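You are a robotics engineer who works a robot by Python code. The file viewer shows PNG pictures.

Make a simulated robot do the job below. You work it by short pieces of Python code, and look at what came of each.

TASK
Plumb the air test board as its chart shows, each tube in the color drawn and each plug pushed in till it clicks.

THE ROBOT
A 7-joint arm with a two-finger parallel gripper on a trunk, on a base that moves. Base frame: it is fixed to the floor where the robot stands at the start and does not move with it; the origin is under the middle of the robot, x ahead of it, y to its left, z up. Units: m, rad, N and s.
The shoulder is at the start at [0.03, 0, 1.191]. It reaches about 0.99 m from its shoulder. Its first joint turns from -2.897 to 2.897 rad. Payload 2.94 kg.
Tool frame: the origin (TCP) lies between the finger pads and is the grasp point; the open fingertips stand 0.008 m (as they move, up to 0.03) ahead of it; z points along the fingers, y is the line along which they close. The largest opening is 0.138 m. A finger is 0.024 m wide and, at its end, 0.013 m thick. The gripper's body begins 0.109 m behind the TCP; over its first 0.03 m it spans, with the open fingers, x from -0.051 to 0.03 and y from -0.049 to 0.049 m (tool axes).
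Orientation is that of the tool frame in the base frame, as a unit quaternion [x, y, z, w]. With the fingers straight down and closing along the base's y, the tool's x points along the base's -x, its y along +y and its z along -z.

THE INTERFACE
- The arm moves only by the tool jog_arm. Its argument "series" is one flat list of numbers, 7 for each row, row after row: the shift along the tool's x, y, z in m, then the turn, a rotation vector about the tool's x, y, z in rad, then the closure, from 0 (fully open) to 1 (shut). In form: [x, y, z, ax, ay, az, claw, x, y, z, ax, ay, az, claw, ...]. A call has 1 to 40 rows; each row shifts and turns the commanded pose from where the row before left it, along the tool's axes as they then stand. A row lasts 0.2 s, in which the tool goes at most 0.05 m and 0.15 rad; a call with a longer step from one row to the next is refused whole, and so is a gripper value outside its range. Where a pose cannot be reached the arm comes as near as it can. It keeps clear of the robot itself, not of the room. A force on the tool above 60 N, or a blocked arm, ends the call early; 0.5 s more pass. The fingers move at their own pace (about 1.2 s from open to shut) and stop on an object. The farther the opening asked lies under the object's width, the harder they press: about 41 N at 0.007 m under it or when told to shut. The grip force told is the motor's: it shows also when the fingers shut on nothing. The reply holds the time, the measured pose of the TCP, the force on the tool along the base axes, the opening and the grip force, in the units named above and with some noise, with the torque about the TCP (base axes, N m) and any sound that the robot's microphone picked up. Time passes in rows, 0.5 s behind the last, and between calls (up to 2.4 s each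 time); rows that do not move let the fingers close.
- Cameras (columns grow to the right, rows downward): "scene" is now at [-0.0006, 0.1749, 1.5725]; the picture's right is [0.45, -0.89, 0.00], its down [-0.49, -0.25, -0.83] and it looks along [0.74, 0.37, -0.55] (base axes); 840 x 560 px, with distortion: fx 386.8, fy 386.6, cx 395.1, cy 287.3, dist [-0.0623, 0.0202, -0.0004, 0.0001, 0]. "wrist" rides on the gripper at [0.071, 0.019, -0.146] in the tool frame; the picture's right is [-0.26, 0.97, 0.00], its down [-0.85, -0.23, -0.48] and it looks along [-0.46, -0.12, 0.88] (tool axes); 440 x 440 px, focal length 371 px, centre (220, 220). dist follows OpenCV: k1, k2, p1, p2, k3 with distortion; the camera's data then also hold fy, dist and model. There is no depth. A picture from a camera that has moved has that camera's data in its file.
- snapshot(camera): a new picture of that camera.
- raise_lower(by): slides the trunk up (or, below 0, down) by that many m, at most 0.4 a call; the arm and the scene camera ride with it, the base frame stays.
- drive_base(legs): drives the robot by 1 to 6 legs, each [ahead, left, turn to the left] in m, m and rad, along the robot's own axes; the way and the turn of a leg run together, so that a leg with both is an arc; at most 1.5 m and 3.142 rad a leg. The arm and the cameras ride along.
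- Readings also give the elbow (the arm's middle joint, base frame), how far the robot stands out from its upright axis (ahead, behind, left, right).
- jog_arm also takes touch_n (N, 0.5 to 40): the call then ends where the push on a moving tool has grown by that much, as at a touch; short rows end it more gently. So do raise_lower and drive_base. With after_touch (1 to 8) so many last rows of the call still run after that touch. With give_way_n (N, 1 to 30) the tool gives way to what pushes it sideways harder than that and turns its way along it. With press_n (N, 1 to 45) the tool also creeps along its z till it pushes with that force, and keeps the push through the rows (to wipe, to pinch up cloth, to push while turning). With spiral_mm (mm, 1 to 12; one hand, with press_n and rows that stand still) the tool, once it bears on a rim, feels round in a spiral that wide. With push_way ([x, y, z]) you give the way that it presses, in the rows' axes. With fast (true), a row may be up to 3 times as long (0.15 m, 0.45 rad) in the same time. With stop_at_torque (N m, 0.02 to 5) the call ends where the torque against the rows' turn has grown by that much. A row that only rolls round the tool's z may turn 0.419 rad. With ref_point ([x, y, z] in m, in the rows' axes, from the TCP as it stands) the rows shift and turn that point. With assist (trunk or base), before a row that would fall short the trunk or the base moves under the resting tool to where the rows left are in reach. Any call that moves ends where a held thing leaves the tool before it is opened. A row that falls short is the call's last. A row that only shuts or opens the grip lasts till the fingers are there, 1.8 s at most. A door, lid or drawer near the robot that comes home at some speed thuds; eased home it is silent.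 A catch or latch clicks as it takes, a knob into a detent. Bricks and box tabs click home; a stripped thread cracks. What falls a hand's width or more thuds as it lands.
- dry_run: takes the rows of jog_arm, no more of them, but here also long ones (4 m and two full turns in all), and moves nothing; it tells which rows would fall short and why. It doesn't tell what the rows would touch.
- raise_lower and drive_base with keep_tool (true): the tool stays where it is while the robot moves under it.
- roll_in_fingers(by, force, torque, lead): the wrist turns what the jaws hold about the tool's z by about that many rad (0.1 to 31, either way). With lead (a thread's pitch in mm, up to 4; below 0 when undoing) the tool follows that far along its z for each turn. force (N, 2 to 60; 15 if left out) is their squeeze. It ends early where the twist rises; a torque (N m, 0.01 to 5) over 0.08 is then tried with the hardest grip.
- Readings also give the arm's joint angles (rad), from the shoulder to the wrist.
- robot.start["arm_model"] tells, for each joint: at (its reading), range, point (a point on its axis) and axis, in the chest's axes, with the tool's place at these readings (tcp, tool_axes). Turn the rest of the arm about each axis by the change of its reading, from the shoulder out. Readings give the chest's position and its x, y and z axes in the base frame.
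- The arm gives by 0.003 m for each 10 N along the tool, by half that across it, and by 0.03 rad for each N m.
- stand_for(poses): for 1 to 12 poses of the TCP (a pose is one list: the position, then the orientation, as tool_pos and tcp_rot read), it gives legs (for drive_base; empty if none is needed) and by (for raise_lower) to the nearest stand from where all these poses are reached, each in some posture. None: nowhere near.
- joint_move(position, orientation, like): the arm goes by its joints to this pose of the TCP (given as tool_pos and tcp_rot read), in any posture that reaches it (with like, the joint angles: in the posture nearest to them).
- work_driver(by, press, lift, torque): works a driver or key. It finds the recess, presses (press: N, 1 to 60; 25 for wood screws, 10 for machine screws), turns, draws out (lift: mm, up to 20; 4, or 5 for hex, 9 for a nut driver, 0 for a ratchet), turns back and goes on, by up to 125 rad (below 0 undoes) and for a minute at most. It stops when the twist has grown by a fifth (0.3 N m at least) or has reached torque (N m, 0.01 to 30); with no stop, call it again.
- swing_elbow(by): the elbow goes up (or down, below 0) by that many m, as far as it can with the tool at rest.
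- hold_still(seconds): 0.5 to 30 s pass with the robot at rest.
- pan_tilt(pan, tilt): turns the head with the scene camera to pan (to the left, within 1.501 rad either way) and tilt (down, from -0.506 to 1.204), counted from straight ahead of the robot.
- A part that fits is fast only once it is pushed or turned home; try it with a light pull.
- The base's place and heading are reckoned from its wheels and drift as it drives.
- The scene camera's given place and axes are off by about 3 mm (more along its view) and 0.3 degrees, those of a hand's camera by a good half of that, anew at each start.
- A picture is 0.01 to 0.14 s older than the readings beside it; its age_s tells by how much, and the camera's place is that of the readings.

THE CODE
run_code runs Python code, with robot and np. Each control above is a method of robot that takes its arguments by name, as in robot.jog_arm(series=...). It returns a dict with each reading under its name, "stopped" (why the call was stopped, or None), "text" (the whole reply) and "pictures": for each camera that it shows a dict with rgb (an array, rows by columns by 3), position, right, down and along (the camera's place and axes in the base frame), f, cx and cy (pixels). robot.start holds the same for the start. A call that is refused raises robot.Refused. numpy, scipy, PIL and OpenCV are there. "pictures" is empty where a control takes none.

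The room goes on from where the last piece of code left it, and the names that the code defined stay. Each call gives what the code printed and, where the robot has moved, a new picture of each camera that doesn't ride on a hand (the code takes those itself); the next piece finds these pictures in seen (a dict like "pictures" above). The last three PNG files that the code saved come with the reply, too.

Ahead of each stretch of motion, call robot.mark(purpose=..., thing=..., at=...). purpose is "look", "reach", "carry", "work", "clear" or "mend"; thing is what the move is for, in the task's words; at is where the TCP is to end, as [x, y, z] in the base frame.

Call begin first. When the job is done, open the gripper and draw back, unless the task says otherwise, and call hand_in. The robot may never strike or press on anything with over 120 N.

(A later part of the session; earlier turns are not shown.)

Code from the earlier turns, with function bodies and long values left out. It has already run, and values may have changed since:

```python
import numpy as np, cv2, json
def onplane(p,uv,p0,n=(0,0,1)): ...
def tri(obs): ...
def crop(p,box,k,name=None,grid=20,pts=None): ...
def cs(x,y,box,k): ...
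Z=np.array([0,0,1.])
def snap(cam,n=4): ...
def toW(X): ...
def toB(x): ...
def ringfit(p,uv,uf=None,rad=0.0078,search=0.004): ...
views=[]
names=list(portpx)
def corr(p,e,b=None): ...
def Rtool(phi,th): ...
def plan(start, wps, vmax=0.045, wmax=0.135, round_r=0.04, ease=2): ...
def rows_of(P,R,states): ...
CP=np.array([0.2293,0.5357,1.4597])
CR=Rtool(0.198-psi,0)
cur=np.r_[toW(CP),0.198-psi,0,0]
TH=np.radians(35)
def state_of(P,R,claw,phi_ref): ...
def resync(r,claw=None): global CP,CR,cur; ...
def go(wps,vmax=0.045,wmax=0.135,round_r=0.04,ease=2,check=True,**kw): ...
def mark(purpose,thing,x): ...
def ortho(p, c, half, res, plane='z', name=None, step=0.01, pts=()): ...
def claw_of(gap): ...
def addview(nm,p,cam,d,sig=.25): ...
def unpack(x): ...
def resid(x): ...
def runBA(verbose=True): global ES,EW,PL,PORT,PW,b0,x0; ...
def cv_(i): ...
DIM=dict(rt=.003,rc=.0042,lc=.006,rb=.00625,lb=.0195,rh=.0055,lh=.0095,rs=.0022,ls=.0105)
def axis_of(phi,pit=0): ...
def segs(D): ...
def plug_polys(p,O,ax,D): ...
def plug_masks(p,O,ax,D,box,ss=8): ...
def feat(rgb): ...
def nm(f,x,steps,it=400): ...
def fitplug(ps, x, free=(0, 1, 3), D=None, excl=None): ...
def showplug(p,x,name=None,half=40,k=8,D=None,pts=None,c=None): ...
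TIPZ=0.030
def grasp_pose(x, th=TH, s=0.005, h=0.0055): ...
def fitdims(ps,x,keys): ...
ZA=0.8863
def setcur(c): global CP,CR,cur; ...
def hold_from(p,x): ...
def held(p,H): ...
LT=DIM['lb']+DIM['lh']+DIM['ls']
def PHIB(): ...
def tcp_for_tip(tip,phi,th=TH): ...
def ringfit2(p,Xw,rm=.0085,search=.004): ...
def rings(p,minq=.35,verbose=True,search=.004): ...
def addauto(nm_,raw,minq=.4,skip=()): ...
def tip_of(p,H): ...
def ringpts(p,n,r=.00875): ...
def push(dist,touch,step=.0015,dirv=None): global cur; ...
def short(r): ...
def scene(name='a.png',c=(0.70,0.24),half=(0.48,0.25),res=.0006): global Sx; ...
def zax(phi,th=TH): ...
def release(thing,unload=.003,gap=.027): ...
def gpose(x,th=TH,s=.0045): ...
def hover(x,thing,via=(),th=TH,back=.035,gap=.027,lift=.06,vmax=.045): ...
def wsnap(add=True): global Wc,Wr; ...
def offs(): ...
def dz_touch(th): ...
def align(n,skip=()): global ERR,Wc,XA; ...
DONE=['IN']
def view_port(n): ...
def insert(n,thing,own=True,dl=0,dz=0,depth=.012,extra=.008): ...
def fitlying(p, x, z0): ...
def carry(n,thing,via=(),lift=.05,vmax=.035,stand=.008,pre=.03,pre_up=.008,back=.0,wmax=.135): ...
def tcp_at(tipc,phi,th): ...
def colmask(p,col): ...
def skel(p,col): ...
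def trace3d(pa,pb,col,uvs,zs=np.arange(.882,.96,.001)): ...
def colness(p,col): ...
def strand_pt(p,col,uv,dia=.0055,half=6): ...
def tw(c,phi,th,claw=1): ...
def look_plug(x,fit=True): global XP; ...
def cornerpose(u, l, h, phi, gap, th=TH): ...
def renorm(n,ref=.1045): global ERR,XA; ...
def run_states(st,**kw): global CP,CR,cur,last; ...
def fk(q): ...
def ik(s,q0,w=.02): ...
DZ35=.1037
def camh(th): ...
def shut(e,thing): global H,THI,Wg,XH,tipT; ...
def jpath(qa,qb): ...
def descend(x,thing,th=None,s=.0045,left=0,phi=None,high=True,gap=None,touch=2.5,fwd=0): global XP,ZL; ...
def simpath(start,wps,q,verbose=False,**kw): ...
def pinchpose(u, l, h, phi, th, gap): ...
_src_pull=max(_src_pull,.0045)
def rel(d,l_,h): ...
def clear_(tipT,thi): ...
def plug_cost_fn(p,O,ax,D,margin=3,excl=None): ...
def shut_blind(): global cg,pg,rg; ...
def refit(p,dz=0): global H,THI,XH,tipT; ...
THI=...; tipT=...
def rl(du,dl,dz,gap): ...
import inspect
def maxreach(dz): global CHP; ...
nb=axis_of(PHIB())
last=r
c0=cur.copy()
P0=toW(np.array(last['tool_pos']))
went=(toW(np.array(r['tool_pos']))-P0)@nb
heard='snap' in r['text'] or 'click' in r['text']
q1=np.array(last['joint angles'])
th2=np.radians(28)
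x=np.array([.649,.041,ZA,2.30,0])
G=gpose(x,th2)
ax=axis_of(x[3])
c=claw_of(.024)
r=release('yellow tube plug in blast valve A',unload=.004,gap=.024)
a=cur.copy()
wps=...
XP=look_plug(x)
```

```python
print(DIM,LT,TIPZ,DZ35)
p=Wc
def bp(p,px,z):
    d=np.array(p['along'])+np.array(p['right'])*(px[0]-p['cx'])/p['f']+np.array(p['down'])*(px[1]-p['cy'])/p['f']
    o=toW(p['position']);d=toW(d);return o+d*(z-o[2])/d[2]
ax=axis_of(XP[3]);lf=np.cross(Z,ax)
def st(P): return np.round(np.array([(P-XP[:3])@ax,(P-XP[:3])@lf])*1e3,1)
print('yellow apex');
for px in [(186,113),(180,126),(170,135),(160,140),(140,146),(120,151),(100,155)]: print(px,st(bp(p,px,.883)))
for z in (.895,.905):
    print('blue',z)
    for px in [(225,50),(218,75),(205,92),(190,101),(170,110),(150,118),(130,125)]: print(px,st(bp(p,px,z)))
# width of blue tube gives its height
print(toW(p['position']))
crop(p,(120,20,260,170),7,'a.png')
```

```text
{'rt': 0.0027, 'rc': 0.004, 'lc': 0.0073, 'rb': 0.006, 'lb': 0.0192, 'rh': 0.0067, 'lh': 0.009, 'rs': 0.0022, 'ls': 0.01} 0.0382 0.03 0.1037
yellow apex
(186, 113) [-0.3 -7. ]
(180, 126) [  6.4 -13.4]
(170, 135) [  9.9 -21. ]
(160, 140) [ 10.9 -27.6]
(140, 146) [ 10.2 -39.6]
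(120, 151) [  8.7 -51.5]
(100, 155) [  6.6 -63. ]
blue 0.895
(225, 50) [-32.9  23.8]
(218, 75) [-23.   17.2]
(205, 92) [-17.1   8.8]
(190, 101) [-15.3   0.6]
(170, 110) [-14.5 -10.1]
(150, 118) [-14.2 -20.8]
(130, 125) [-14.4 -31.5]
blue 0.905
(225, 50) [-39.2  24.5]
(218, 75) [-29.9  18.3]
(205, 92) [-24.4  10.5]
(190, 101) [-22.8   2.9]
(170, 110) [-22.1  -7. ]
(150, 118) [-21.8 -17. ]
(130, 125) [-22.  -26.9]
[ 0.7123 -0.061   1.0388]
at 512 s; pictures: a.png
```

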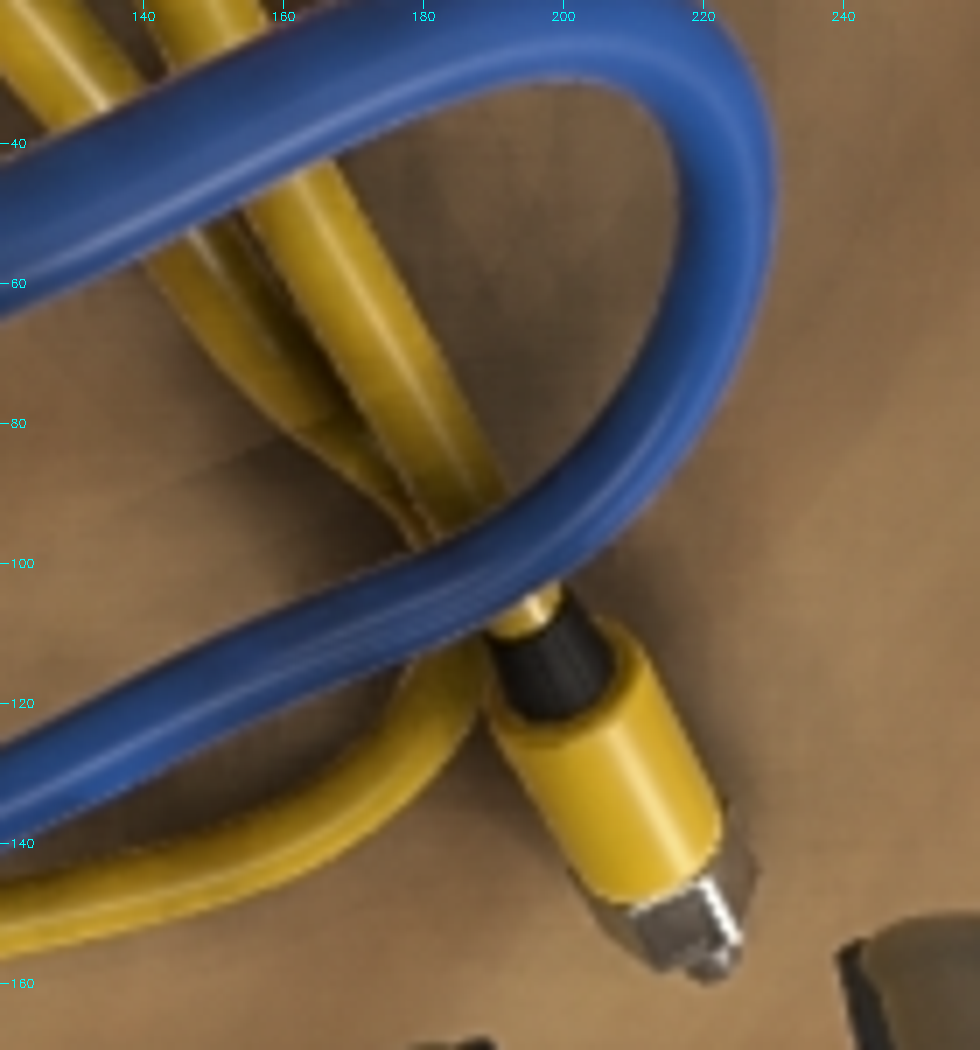

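```python
x0=XP.copy()
ok,e=descend(x0,'free plug of the last yellow tube',s=.0195,gap=.024)
print(ok,e,cur)
```

```text
t 514.9 tcp [0.6342 0.0575 0.9122] err mm [-0.5 -1.   5.1] rot [ 0.    -0.006 -0.002] F [-0.4  0.2  0.6] M [-0.01  0.01  0.01] gap 0.0246 0.0 
   q [0.991, 1.564, 1.381, 1.243, -1.105, 1.67, -2.187] elb [ 0.38 -0.07  1.21] chest z 1.216 ['stopped in row 11: the force on the tool changed by as much as was asked; the commanded pose now lies on the r']
   touch True plug axis z by touch 0.887
   plug [ 0.6441  0.0474  0.8868  2.4123 -0.0649] cost 0.47 want shift (along,left) mm [1.9 0.9] yaw diff 0.013
True [0.0019 0.0009] [0.6361 0.0583 0.913  2.3993 0.4887 0.8261]
at 515 s; pictures: scene, b.png, a.png
```

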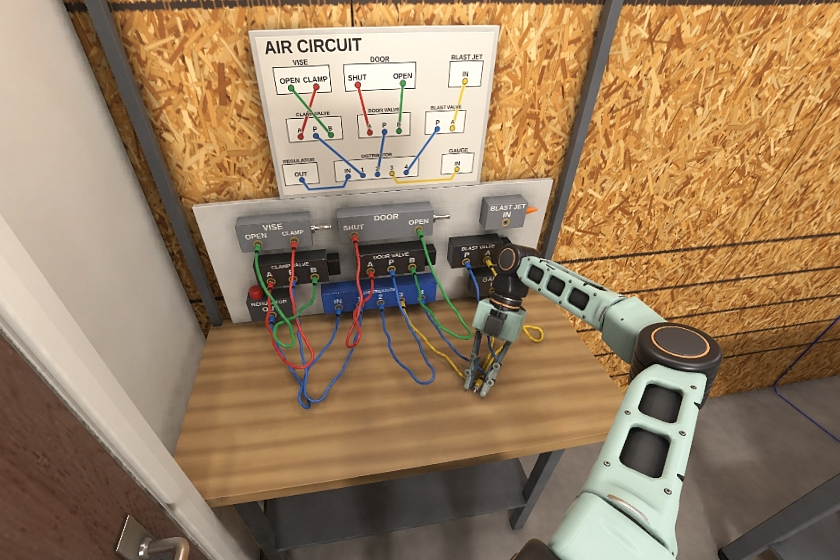

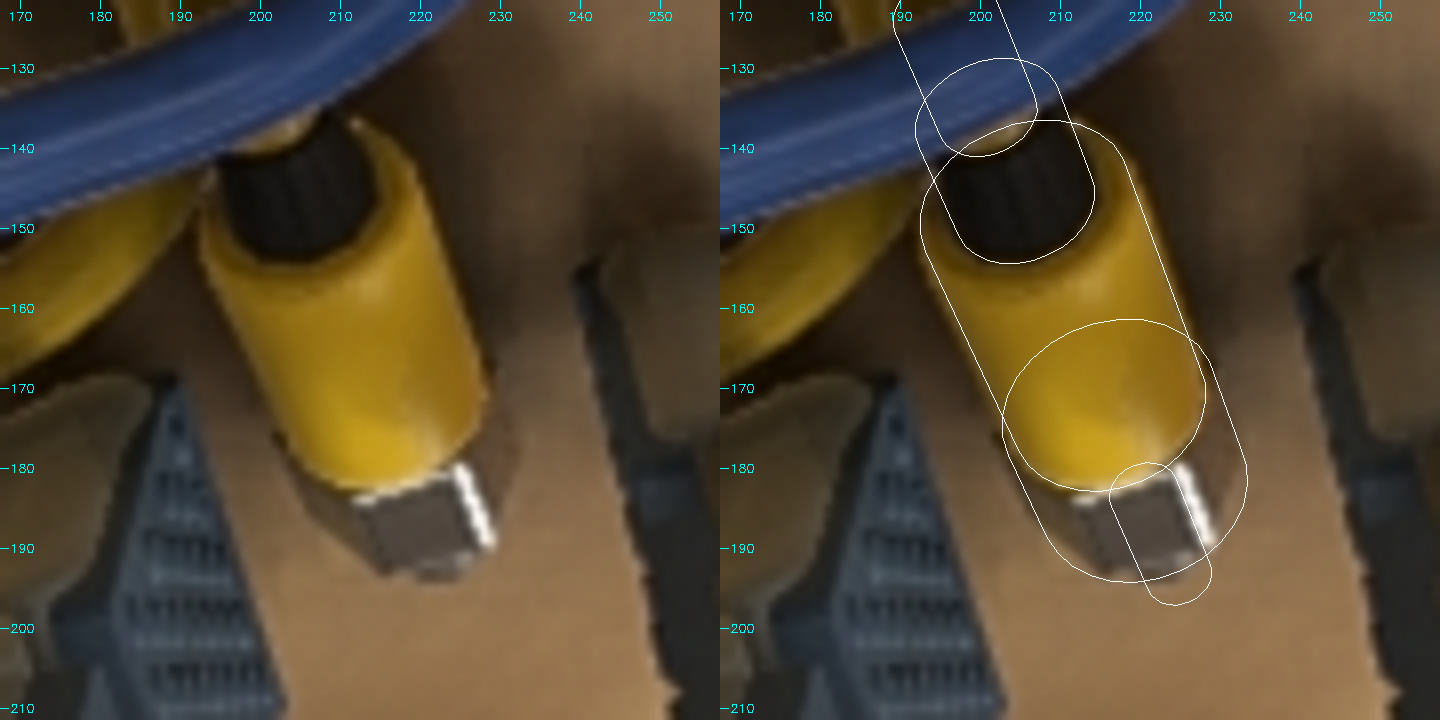

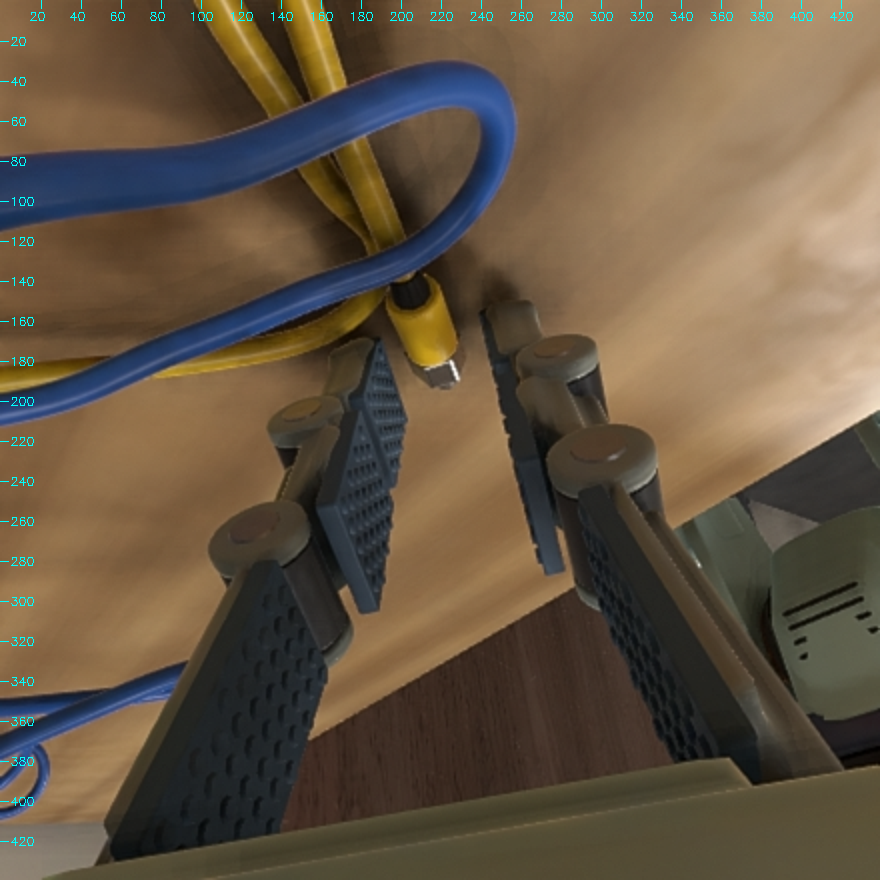

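```python
ax=axis_of(cur[3]);lf=np.cross(Z,ax)
a=cur.copy();a[:3]+=Z*.0007-ax*.002+lf*.0005
b=cur.copy();b[:3]+=Z*.0007-ax*.0145+lf*.001;b[3]+=.01
r=run_states(plan(cur,[a,b],vmax=.0035,ease=0,round_r=.001),touch_n=6)
p=wsnap();zc=p['position'][2]-camh(cur[4])-.0004
XP,cst=fitlying(p,XP,zc);print(XP,cst)
P=toW(np.array(r['tool_pos']));e=gpose(XP,cur[4])-P;e=np.array([e@ax,e@lf]);print(e)
showplug(p,XP,'b.png',half=45);crop(p,(0,0,440,440),2,'a.png')
```

```text
t 516.4 tcp [0.6448 0.048  0.9115] err mm [-1.3  0.3 -2.2] rot [-0.    -0.004  0.001] F [ 0.1 -0.2 -0.3] M [-0.02  0.01 -0.03] gap 0.0246 0.0 
   q [0.956, 1.566, 1.374, 1.155, -1.103, 1.695, -2.244] elb [ 0.39 -0.06  1.21] chest z 1.216 []
[ 0.6422  0.0492  0.8883  2.3705 -0.1358] 0.49523934493474914
[0.0037 0.0009]
at 516 s; pictures: scene, b.png, a.png
```

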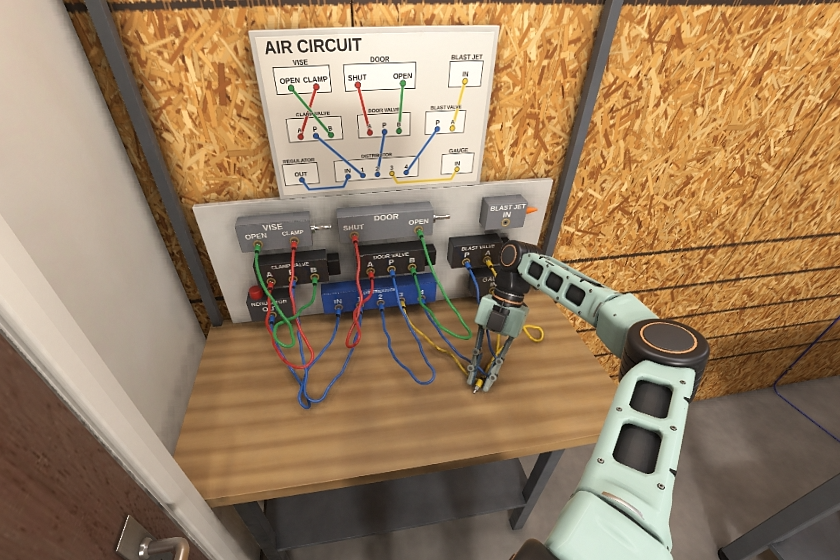

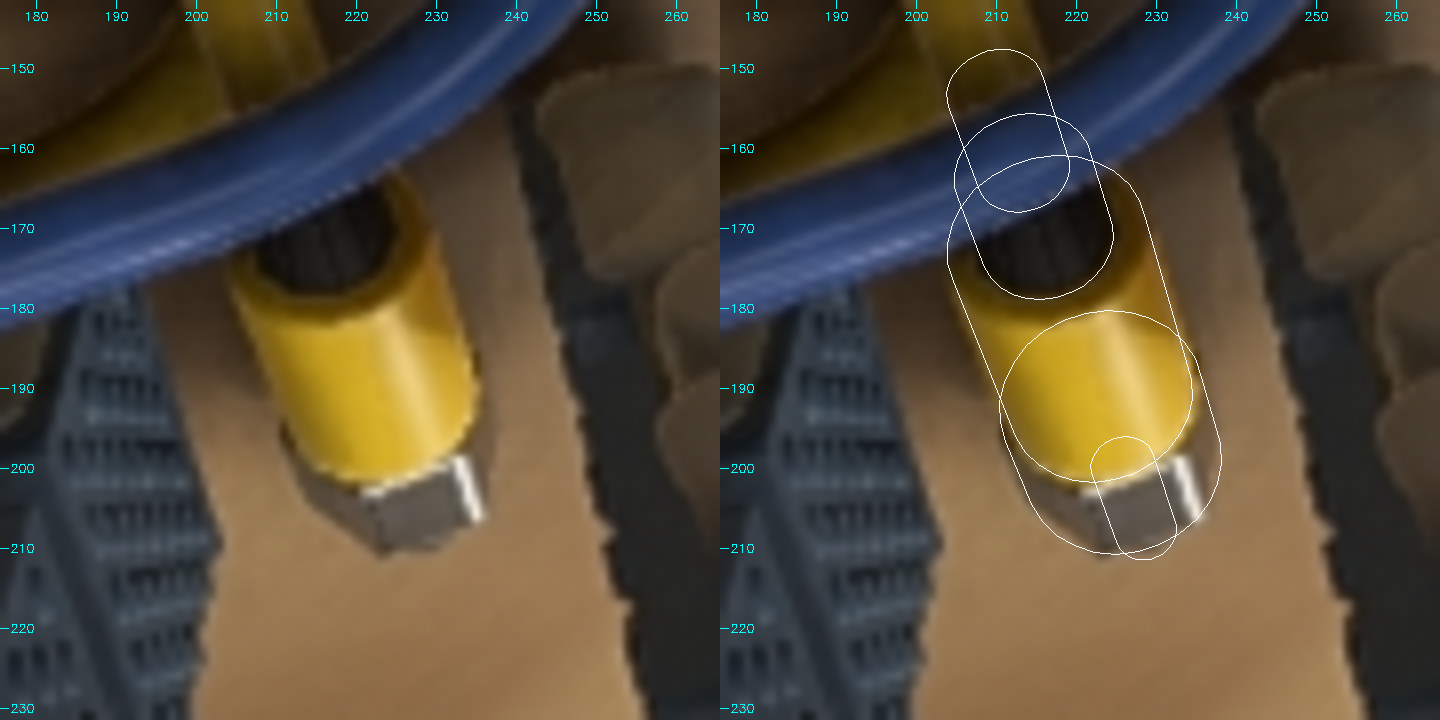

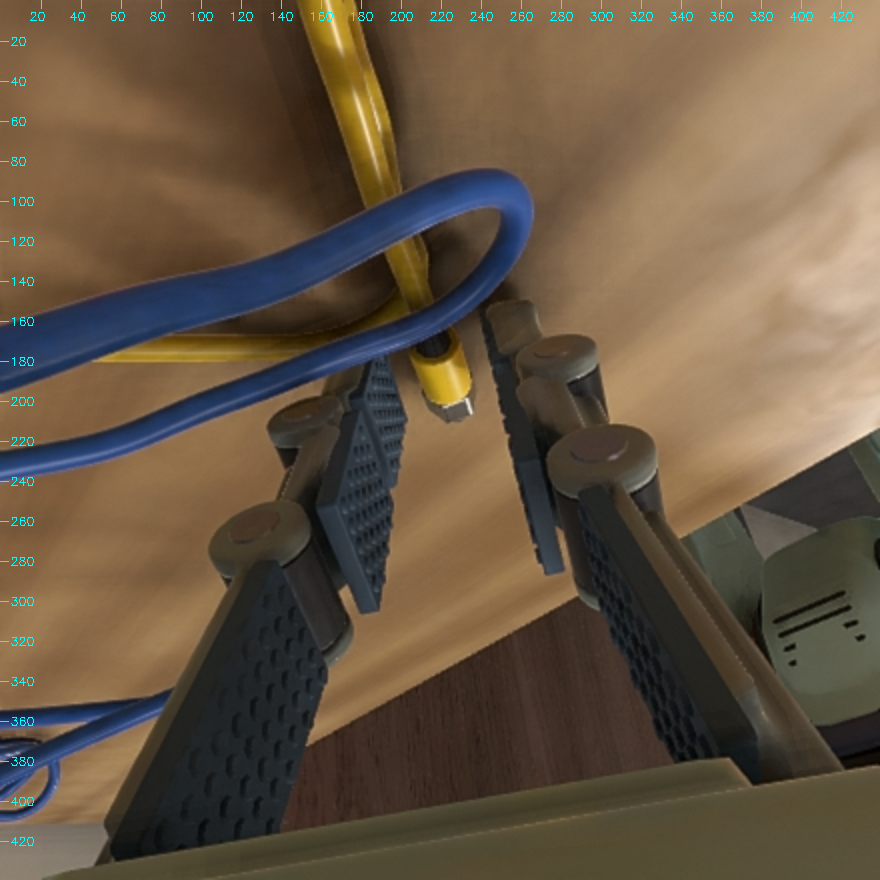

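```python
ok=shut(np.array([.002,.0005]),'free plug of the last yellow tube')
print(ok,THI,clear_(tipT,THI))
crop(Wg,(0,0,440,440),2,'a.png')
```

```text
t 518.0 tcp [0.6422 0.0491 0.9118] err mm [-2.1  0.4 -2.2] rot [-0.    -0.004  0.001] F [-0.3  0.4 -0.3] M [-0.   -0.02 -0.01] gap 0.0127 40.8 
   q [0.965, 1.564, 1.374, 1.176, -1.101, 1.688, -2.234] elb [ 0.39 -0.07  1.21] chest z 1.216 ['mean force: [-0.11, 0.32, 0.0]']
   z by camera 0.8892, by touch 0.8883
   held [ 0.6424  0.0485  0.8892  2.4093 -0.1358] cost 0.76 free pitch -0.080 tip in tool [-0.0201  0.0004  0.042 ]
True 0.6244720500924934 0.013560838025785693
at 518 s; pictures: scene, c.png, a.png
```

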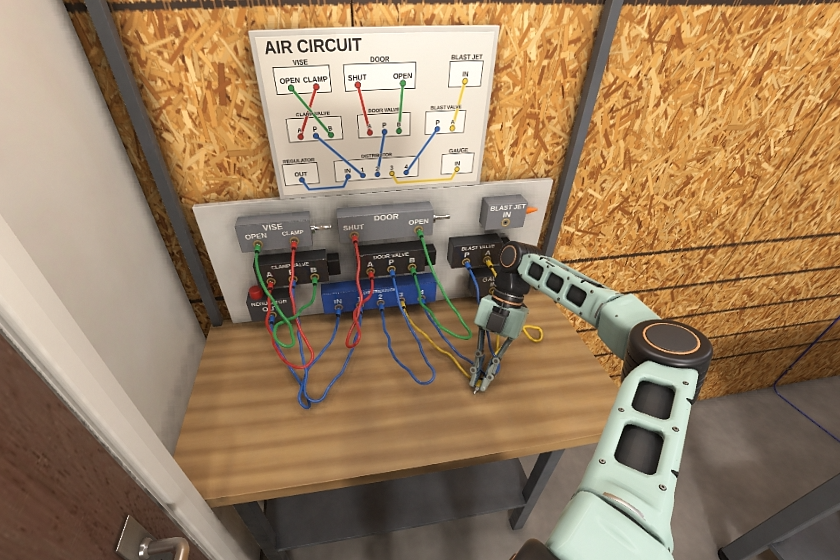

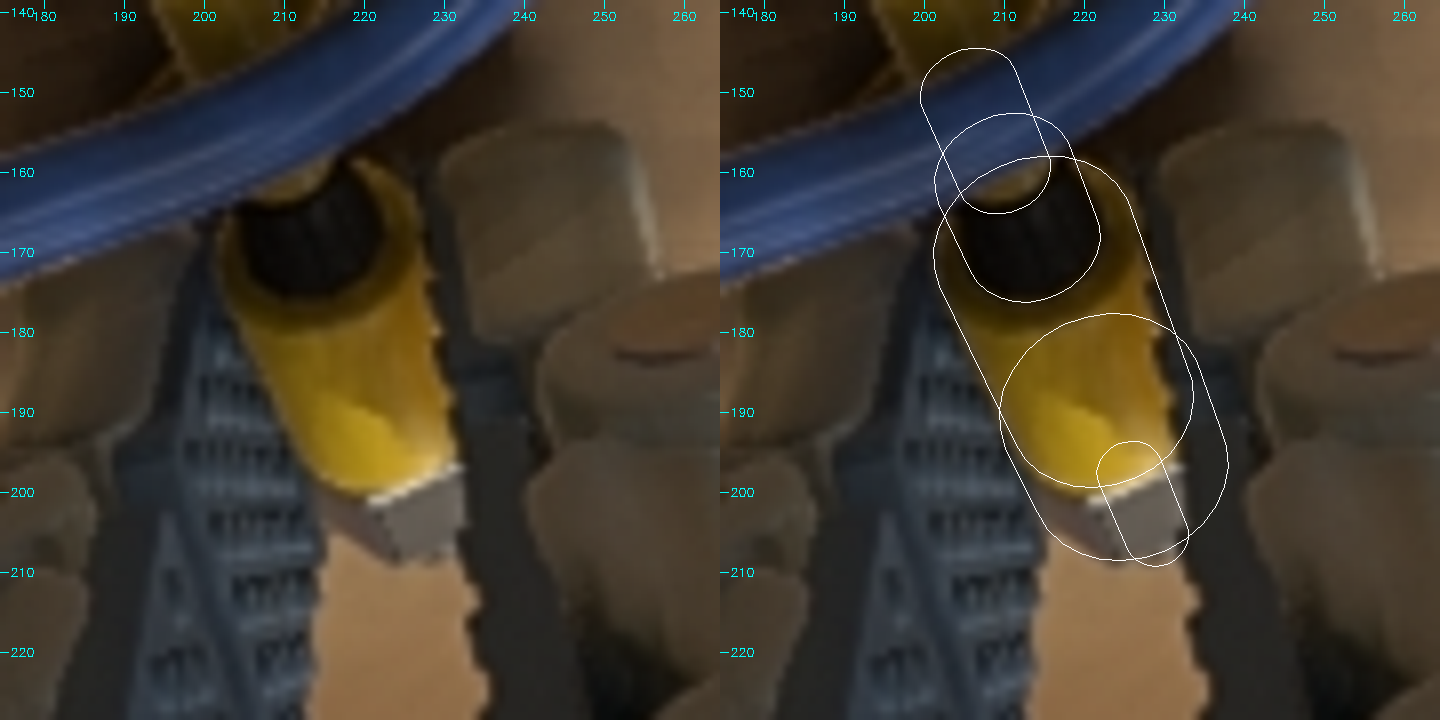

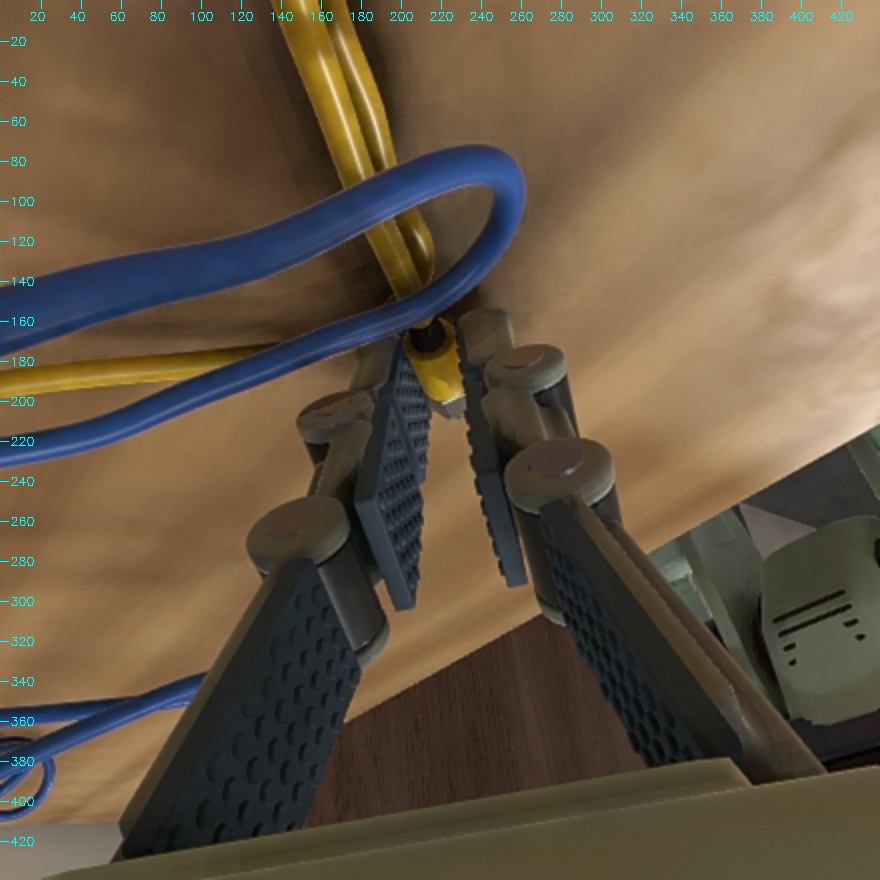

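```python
pg=Wg;rg=last;cg=cur.copy()
thc=cur[4];ax=axis_of(cur[3]);lf=np.cross(Z,ax)
pb=PHIB();nb=axis_of(pb);T=tcp_for_tip(PW['JI']-nb*.008,pb,THI)-offs();print(T)
w1=cur.copy();w1[:3]+=Z*.008+ax*.008+lf*.008
w2=np.r_[.587,-.008,.93,2.35,thc,1]
w3=np.r_[.585,-.05,1.03,1.9,.52,1]
w4=np.r_[.68,-.07,1.16,.9,.58,1]
w5=np.r_[.77,-.075,1.19,.2,THI,1]
q=simpath(cur,[w1,w2,w3,w4,w5,np.r_[T,pb,THI,1],np.r_[T+nb*.03,pb,THI,1]],np.array(last['joint angles']));print(q.round(2))
mark('carry','yellow tube plug to blast jet IN',T)
st_=np.vstack([plan(cur,[w1,w2],vmax=.014,wmax=.1,ease=0,round_r=.01),plan(w2,[w3,w4,w5],vmax=.03,wmax=.12,ease=2,round_r=.05)])
print(len(st_),robot.dry_run(series=rows_of(CP,CR,st_[:40]))['text'])
r=run_states(st_)
p=wsnap();refit(p);crop(p,(0,0,440,440),2,'a.png')
```

```text
[ 0.8525 -0.0758  1.1691]
 rows 23 worst err 0.000 qmin [ 0.93  0.96  1.15  1.03 -1.09  0.85 -2.21] qmax [ 1.41  1.55  1.55  1.4  -0.7   1.72 -0.02]
[ 0.93  1.04  1.15  1.03 -0.88  0.9  -0.05]
27 every row is in reach
t 523.9 tcp [ 0.7686 -0.0763  1.1876] err mm [-1.4 -1.3 -2.4] rot [ 0.001 -0.001 -0.001] F [ 0.3  0.8 -1. ] M [ 0.05 -0.02 -0.01] gap 0.0125 40.3 
   q [1.33, 0.97, 1.367, 1.408, -0.773, 0.89, -0.29] elb [ 0.26 -0.07  1.41] chest z 1.216 []
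z by camera 0.8892, before 0.8883
held [ 0.6426  0.0484  0.8892  2.4093 -0.1358] cost 0.58 free pitch -0.136 tip in tool [-0.0199  0.0003  0.0419] clear 0.013340566187930974
at 524 s; pictures: scene, c.png, a.png
```

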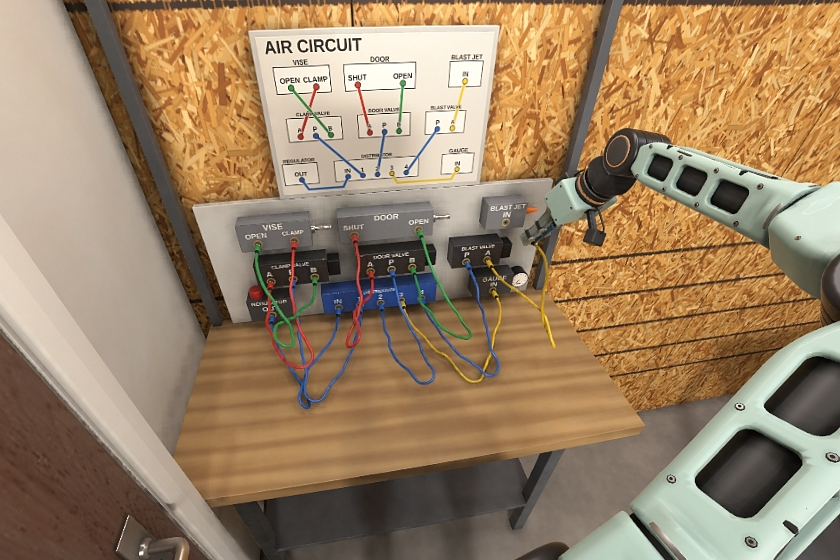

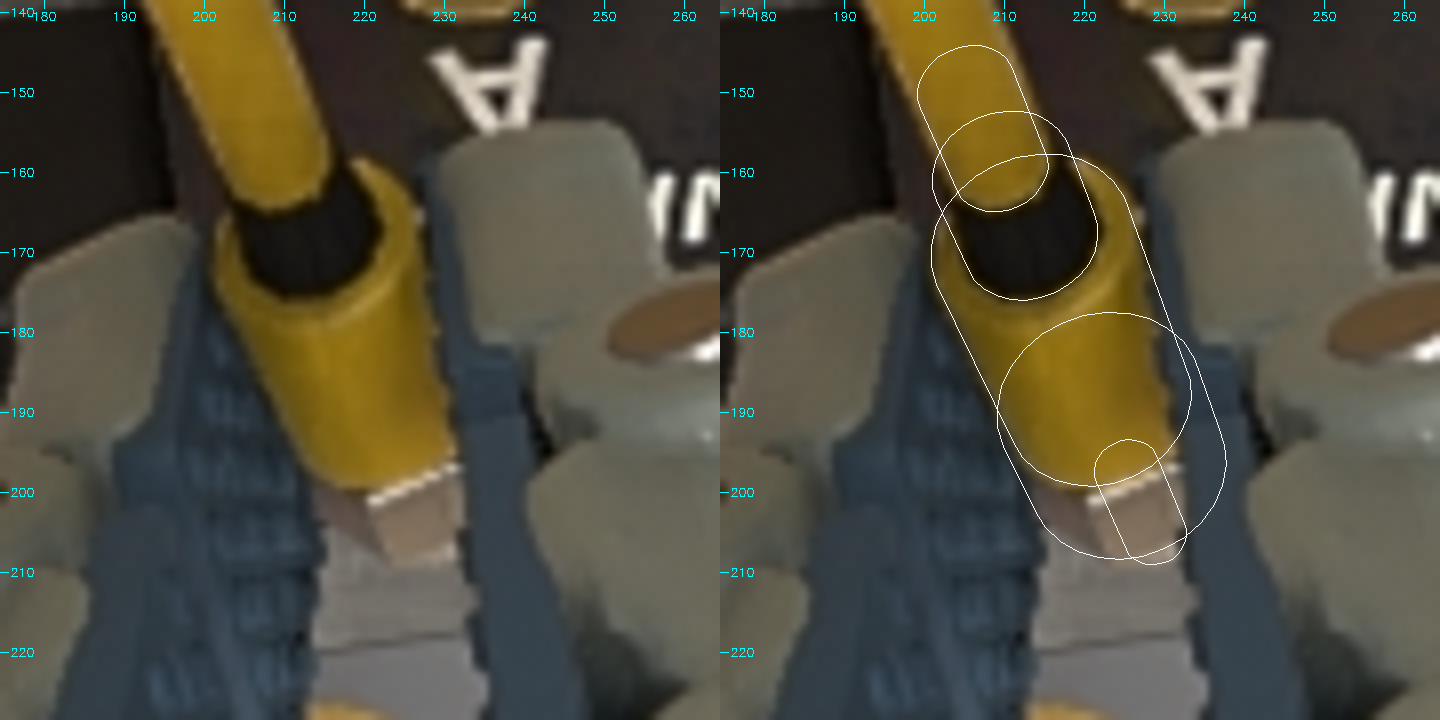

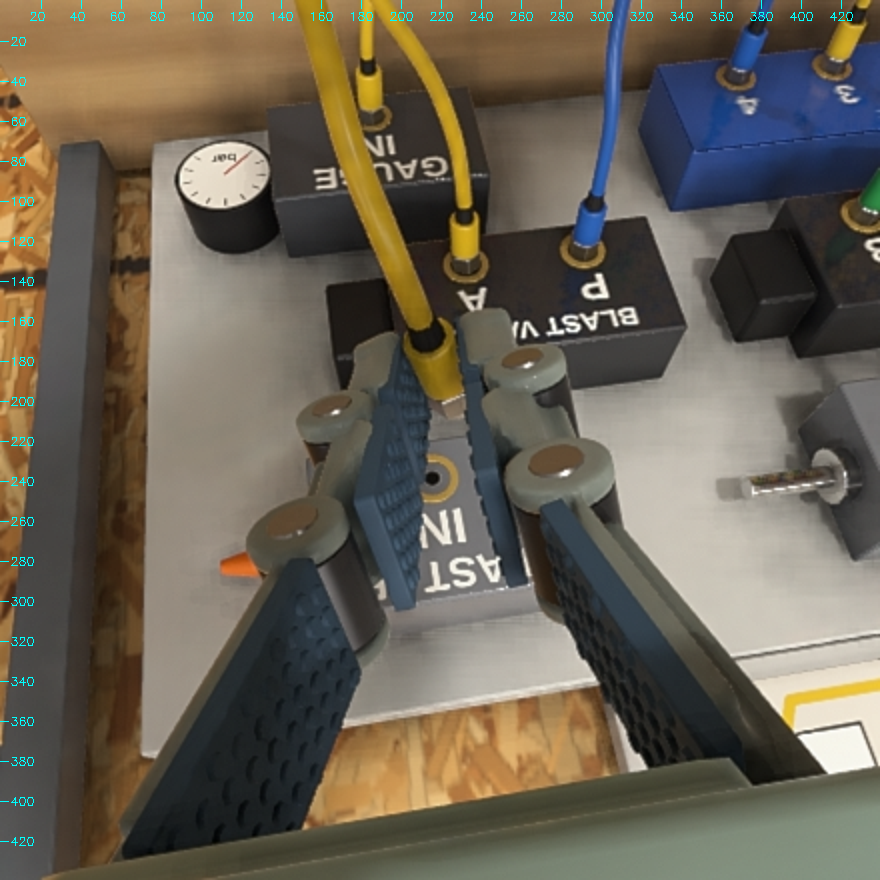

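```python
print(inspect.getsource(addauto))
o=addauto('v%d'%len(views),Wr,minq=.3,skip=())
if o: runBA(False)
print(PW['JI'],PW['BA'])
carry('JI','yellow tube plug to blast jet IN',lift=0,vmax=.02,stand=.009)
```

```text
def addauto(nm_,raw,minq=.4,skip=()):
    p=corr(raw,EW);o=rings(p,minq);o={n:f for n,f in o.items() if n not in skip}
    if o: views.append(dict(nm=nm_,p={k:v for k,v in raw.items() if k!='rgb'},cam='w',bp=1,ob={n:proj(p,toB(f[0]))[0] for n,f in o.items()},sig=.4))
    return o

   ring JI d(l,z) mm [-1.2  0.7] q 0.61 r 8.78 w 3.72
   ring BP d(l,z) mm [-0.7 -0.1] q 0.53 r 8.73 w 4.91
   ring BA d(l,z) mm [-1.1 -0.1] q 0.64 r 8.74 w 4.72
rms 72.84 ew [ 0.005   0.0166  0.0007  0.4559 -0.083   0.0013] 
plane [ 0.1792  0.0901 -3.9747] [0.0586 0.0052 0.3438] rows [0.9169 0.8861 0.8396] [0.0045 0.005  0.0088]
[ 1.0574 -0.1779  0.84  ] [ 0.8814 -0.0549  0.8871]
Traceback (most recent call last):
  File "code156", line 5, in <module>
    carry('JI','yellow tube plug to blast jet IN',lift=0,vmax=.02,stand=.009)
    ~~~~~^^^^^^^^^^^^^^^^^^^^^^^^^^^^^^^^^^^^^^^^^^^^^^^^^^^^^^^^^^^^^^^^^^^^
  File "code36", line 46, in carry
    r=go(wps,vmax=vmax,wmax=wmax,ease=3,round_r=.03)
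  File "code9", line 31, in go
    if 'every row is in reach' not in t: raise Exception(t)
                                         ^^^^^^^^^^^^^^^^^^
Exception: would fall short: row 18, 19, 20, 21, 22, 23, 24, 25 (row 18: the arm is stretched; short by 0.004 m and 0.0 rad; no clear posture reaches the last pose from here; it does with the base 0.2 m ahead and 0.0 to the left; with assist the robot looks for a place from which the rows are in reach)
at 524 s; pictures: scene
```

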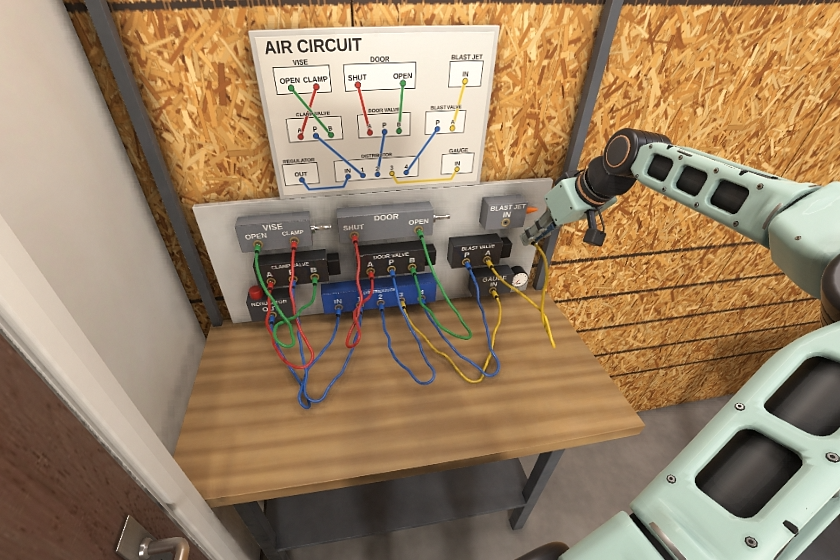

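```python
x0=np.zeros(61+6*len(views))
x0[:6]=[-0.0012,0.0002,0.0022,-0.0005,0.0028,-0.0002];x0[15:18]=[0.9042,0.0165,-0.0008];x0[18:21]=[0.9342,1.0395,1.1445]
for i,n in enumerate(names):
    ls=[]
    for v in views:
        if n in v['ob'] and v['cam']=='w' and v['bp']==1:
            q_=corr(v['p'],x0[:6]);px=v['ob'][n]
            d=toW(np.array(q_['along'])+np.array(q_['right'])*(px[0]-q_['cx'])/q_['f']+np.array(q_['down'])*(px[1]-q_['cy'])/q_['f']);o_=toW(q_['position'])
            ls.append((o_+d*(.904-o_[0])/d[0])[1])
    x0[21+i]=np.median(ls) if ls else np.nan
    print(n,len(ls),round(x0[21+i],4),end='; ')
assert not np.isnan(x0).any()
runBA(True)
print(PHIB(),tcp_for_tip(PW['JI']-axis_of(PHIB())*.009,PHIB(),THI)-offs())
```

```text
VO 4 0.5034; VC 1 0.424; DS 1 0.2904; DO 2 0.1381; JI 1 -0.0772; CA 2 0.4949; CP 2 0.4441; CB 6 0.393; DA 4 0.256; DP 3 0.2037; DB 7 0.1517; BP 4 0.0111; BA 5 -0.0452; RO 6 0.5137; IN 1 0.3432; D1 7 0.2887; D2 9 0.2336; D3 10 0.1785; D4 8 0.1234; GI 3 -0.0781; rms 0.33 ew [-0.0014  0.      0.0024 -0.0007  0.0027 -0.    ] 
plane [ 0.9043  0.0166 -0.0008] [0.0008 0.0013 0.0017] rows [0.934  1.0392 1.1444] [0.0013 0.0013 0.0013]
es [-0.0002  0.0002 -0.0084 -0.0068 -0.0023  0.0034] b0 [-0.0042 -0.0044 -0.0053] {'VO': [0.909, 0.5039, 1.1444], 'VC': [0.9077, 0.4238, 1.1443], 'DS': [0.9054, 0.2888, 1.1443], 'DO': [0.9029, 0.1388, 1.1444], 'JI': [0.8994, -0.0767, 1.1444], 'CA': [0.9089, 0.496, 1.0393], 'CP': [0.9081, 0.4439, 1.0393], 'CB': [0.9072, 0.3917, 1.0392], 'DA': [0.905, 0.2556, 1.0392], 'DP': [0.9041, 0.2036, 1.0392], 'DB': [0.9032, 0.1515, 1.0392], 'BP': [0.9009, 0.0115, 1.0392], 'BA': [0.9, -0.0446, 1.0391], 'RO': [0.9093, 0.514, 0.9339], 'IN': [0.9065, 0.3436, 0.934], 'D1': [0.9056, 0.2887, 0.934], 'D2': [0.9047, 0.2337, 0.934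], 'D3': [0.9038, 0.1786, 0.934], 'D4': [0.9029, 0.1235, 0.934], 'GI': [0.8995, -0.0767, 0.9339]} 0.0012473807657389369
-0.01658755917521975 [ 0.8511 -0.0745  1.1692]
at 524 s; pictures: none, as the robot has not moved
```

```python
assert np.linalg.norm(PW['JI']-[.899,-.076,1.144])<.003
carry('JI','yellow tube plug to blast jet IN',lift=0,vmax=.02,stand=.009,pre=.025,pre_up=.004)
a=cur.copy();a[:3]+=axis_of(PHIB())*.036
print(robot.dry_run(series=rows_of(CP,CR,[a]))['text'])
```

```text
t 526.2 tcp [ 0.8492 -0.0748  1.1668] err mm [-1.9 -0.2 -2.4] rot [-0.002 -0.005  0.004] F [-0.2  0.4  0.3] M [ 0.03  0.   -0.02] gap 0.0125 40.9 
   q [1.047, 0.983, 1.161, 1.208, -0.871, 0.831, -0.009] elb [ 0.34 -0.04  1.4 ] chest z 1.2164 []
   ring JI d(l,z) mm [-0.5 -0.6] q 0.35 r 8.76 w 3.45
   ring BP d(l,z) mm [-0.1 -0.9] q 0.61 r 8.93 w 4.36
   ring BA d(l,z) mm [-0.2 -0.8] q 0.54 r 8.83 w 4.22
rms 0.33 ew [-0.0014  0.      0.0024 -0.0007  0.0027  0.    ] 
plane [ 0.9043  0.0167 -0.0008] [0.0008 0.0012 0.0017] rows [0.9339 1.0392 1.1443] [0.0013 0.0013 0.0013]
   own ring d(l,z) [-0. -0.] q 0.35 r 8.76
   port-tip (ahead,left,up) mm [11.4  0.7 -0.8] yaw,pitch [0.004 0.009] | refit in hand d [ 0.  -0.  -0.1] 0.009 cost 0.61
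every row is in reach
at 530 s; pictures: scene, b.png, a.png
```

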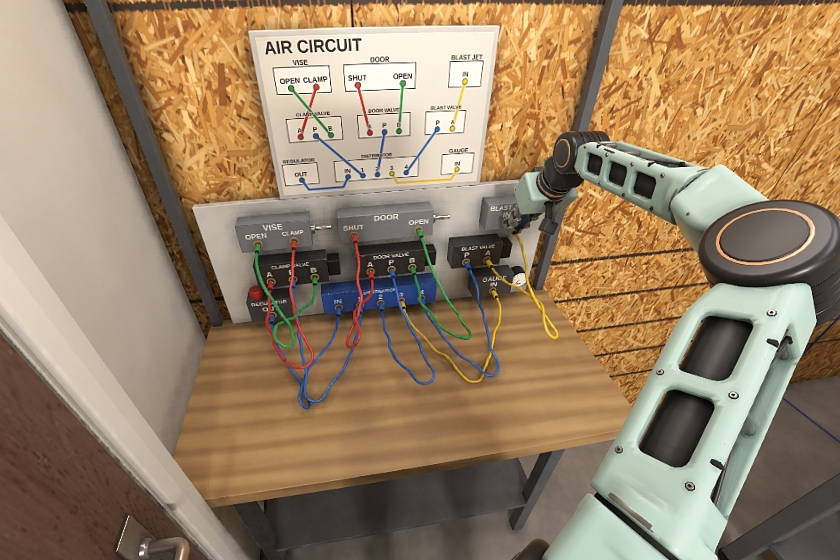

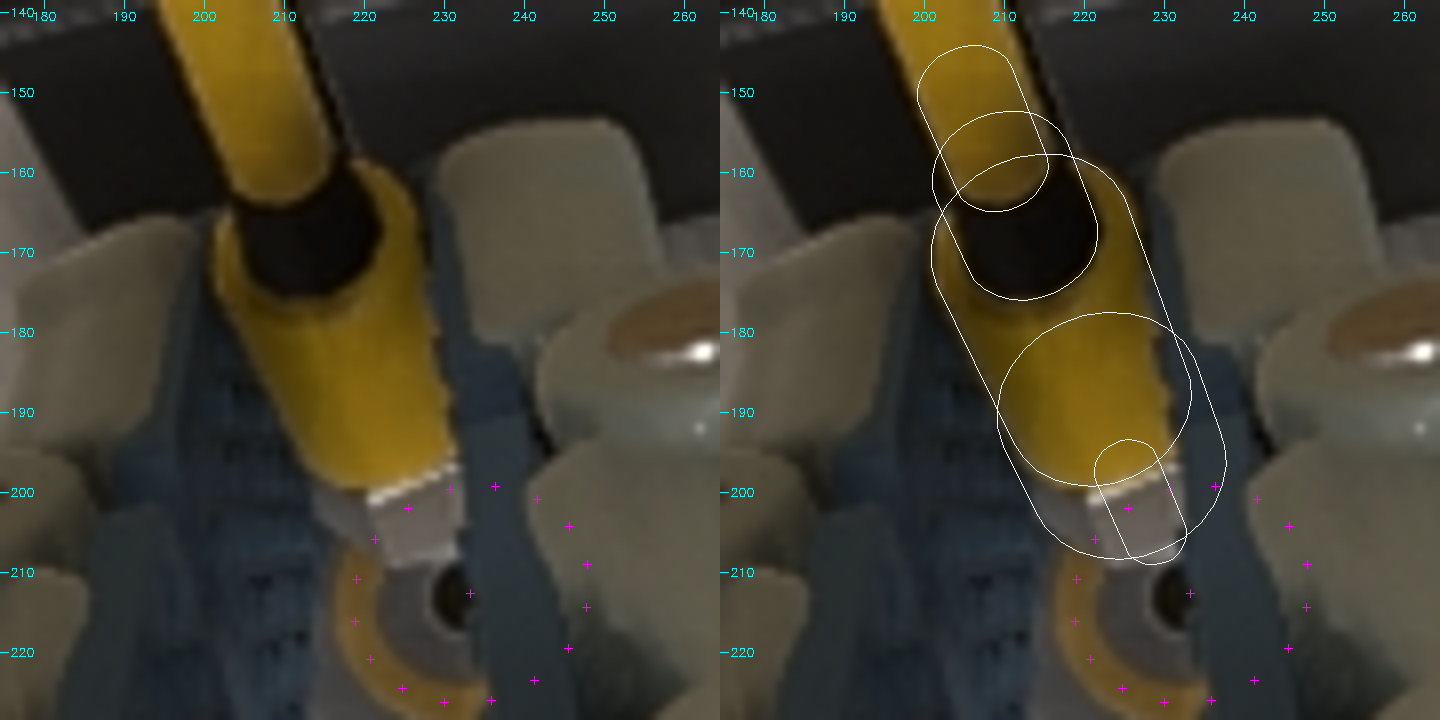

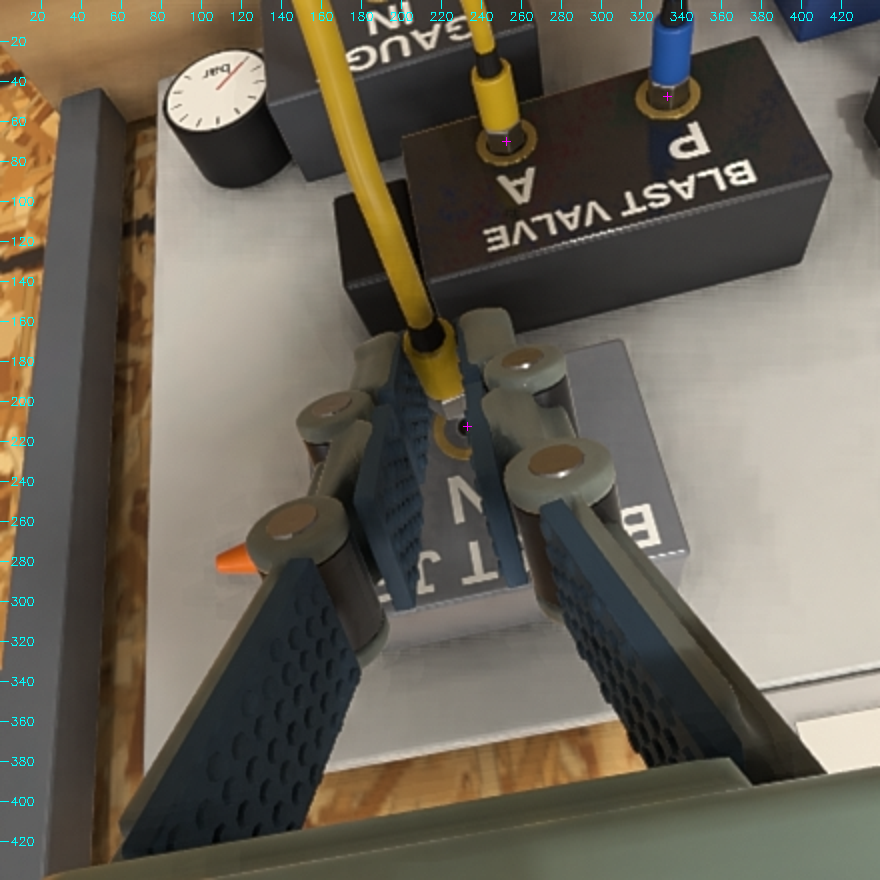

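```python
ok=insert('JI','yellow tube plug in blast jet IN',dz=0,extra=.009)
print(ok,DONE,len(DONE))
```

```text
correcting (left,up) mm [ 0.6 -1.6]
t 532.2 tcp [ 0.8657 -0.0756  1.1642] err mm [-2.9 -1.5 -3.4] rot [-0.001  0.001  0.004] F [-4.7  0.5 -0.4] M [ 0.    0.07 -0.01] gap 0.0125 41.1 
   q [0.984, 1.014, 1.141, 1.121, -0.873, 0.86, -0.028] elb [ 0.36 -0.03  1.4 ] chest z 1.2173 []
   depth mm 5.1
t 534.1 tcp [ 0.8718 -0.0754  1.1647] err mm [-11.7  -1.   -2.9] rot [0.002 0.022 0.   ] F [-22.    2.2  -0.5] M [ 0.06  0.51 -0.01] gap 0.0125 41.1 
   q [0.934, 1.04, 1.129, 1.033, -0.864, 0.915, -0.054] elb [ 0.37 -0.03  1.39] chest z 1.2159 ['heard: snap']
   depth mm 11.2
t 535.2 tcp [ 0.8714 -0.0736  1.165 ] err mm [ 2.1  0.6 -2.6] rot [-0.002 -0.011  0.002] F [ 7.5 -1.7 -1.4] M [-0.03 -0.14 -0.07] gap 0.0125 41.1 
   q [0.983, 1.023, 1.152, 1.115, -0.89, 0.852, -0.019] elb [ 0.36 -0.03  1.39] chest z 1.2165 ['mean force: [6.98, 0.71, -0.87]']
   pull 7.0 N, came back 0.5 mm
True ['IN', 'RO', 'CP', 'D1', 'CA', 'VC', 'CB', 'VO', 'D2', 'DP', 'DA', 'DS', 'D4', 'BP', 'D3', 'GI', 'DB', 'DO', 'BA', 'JI'] 20
at 535 s; pictures: scene, b.png
```

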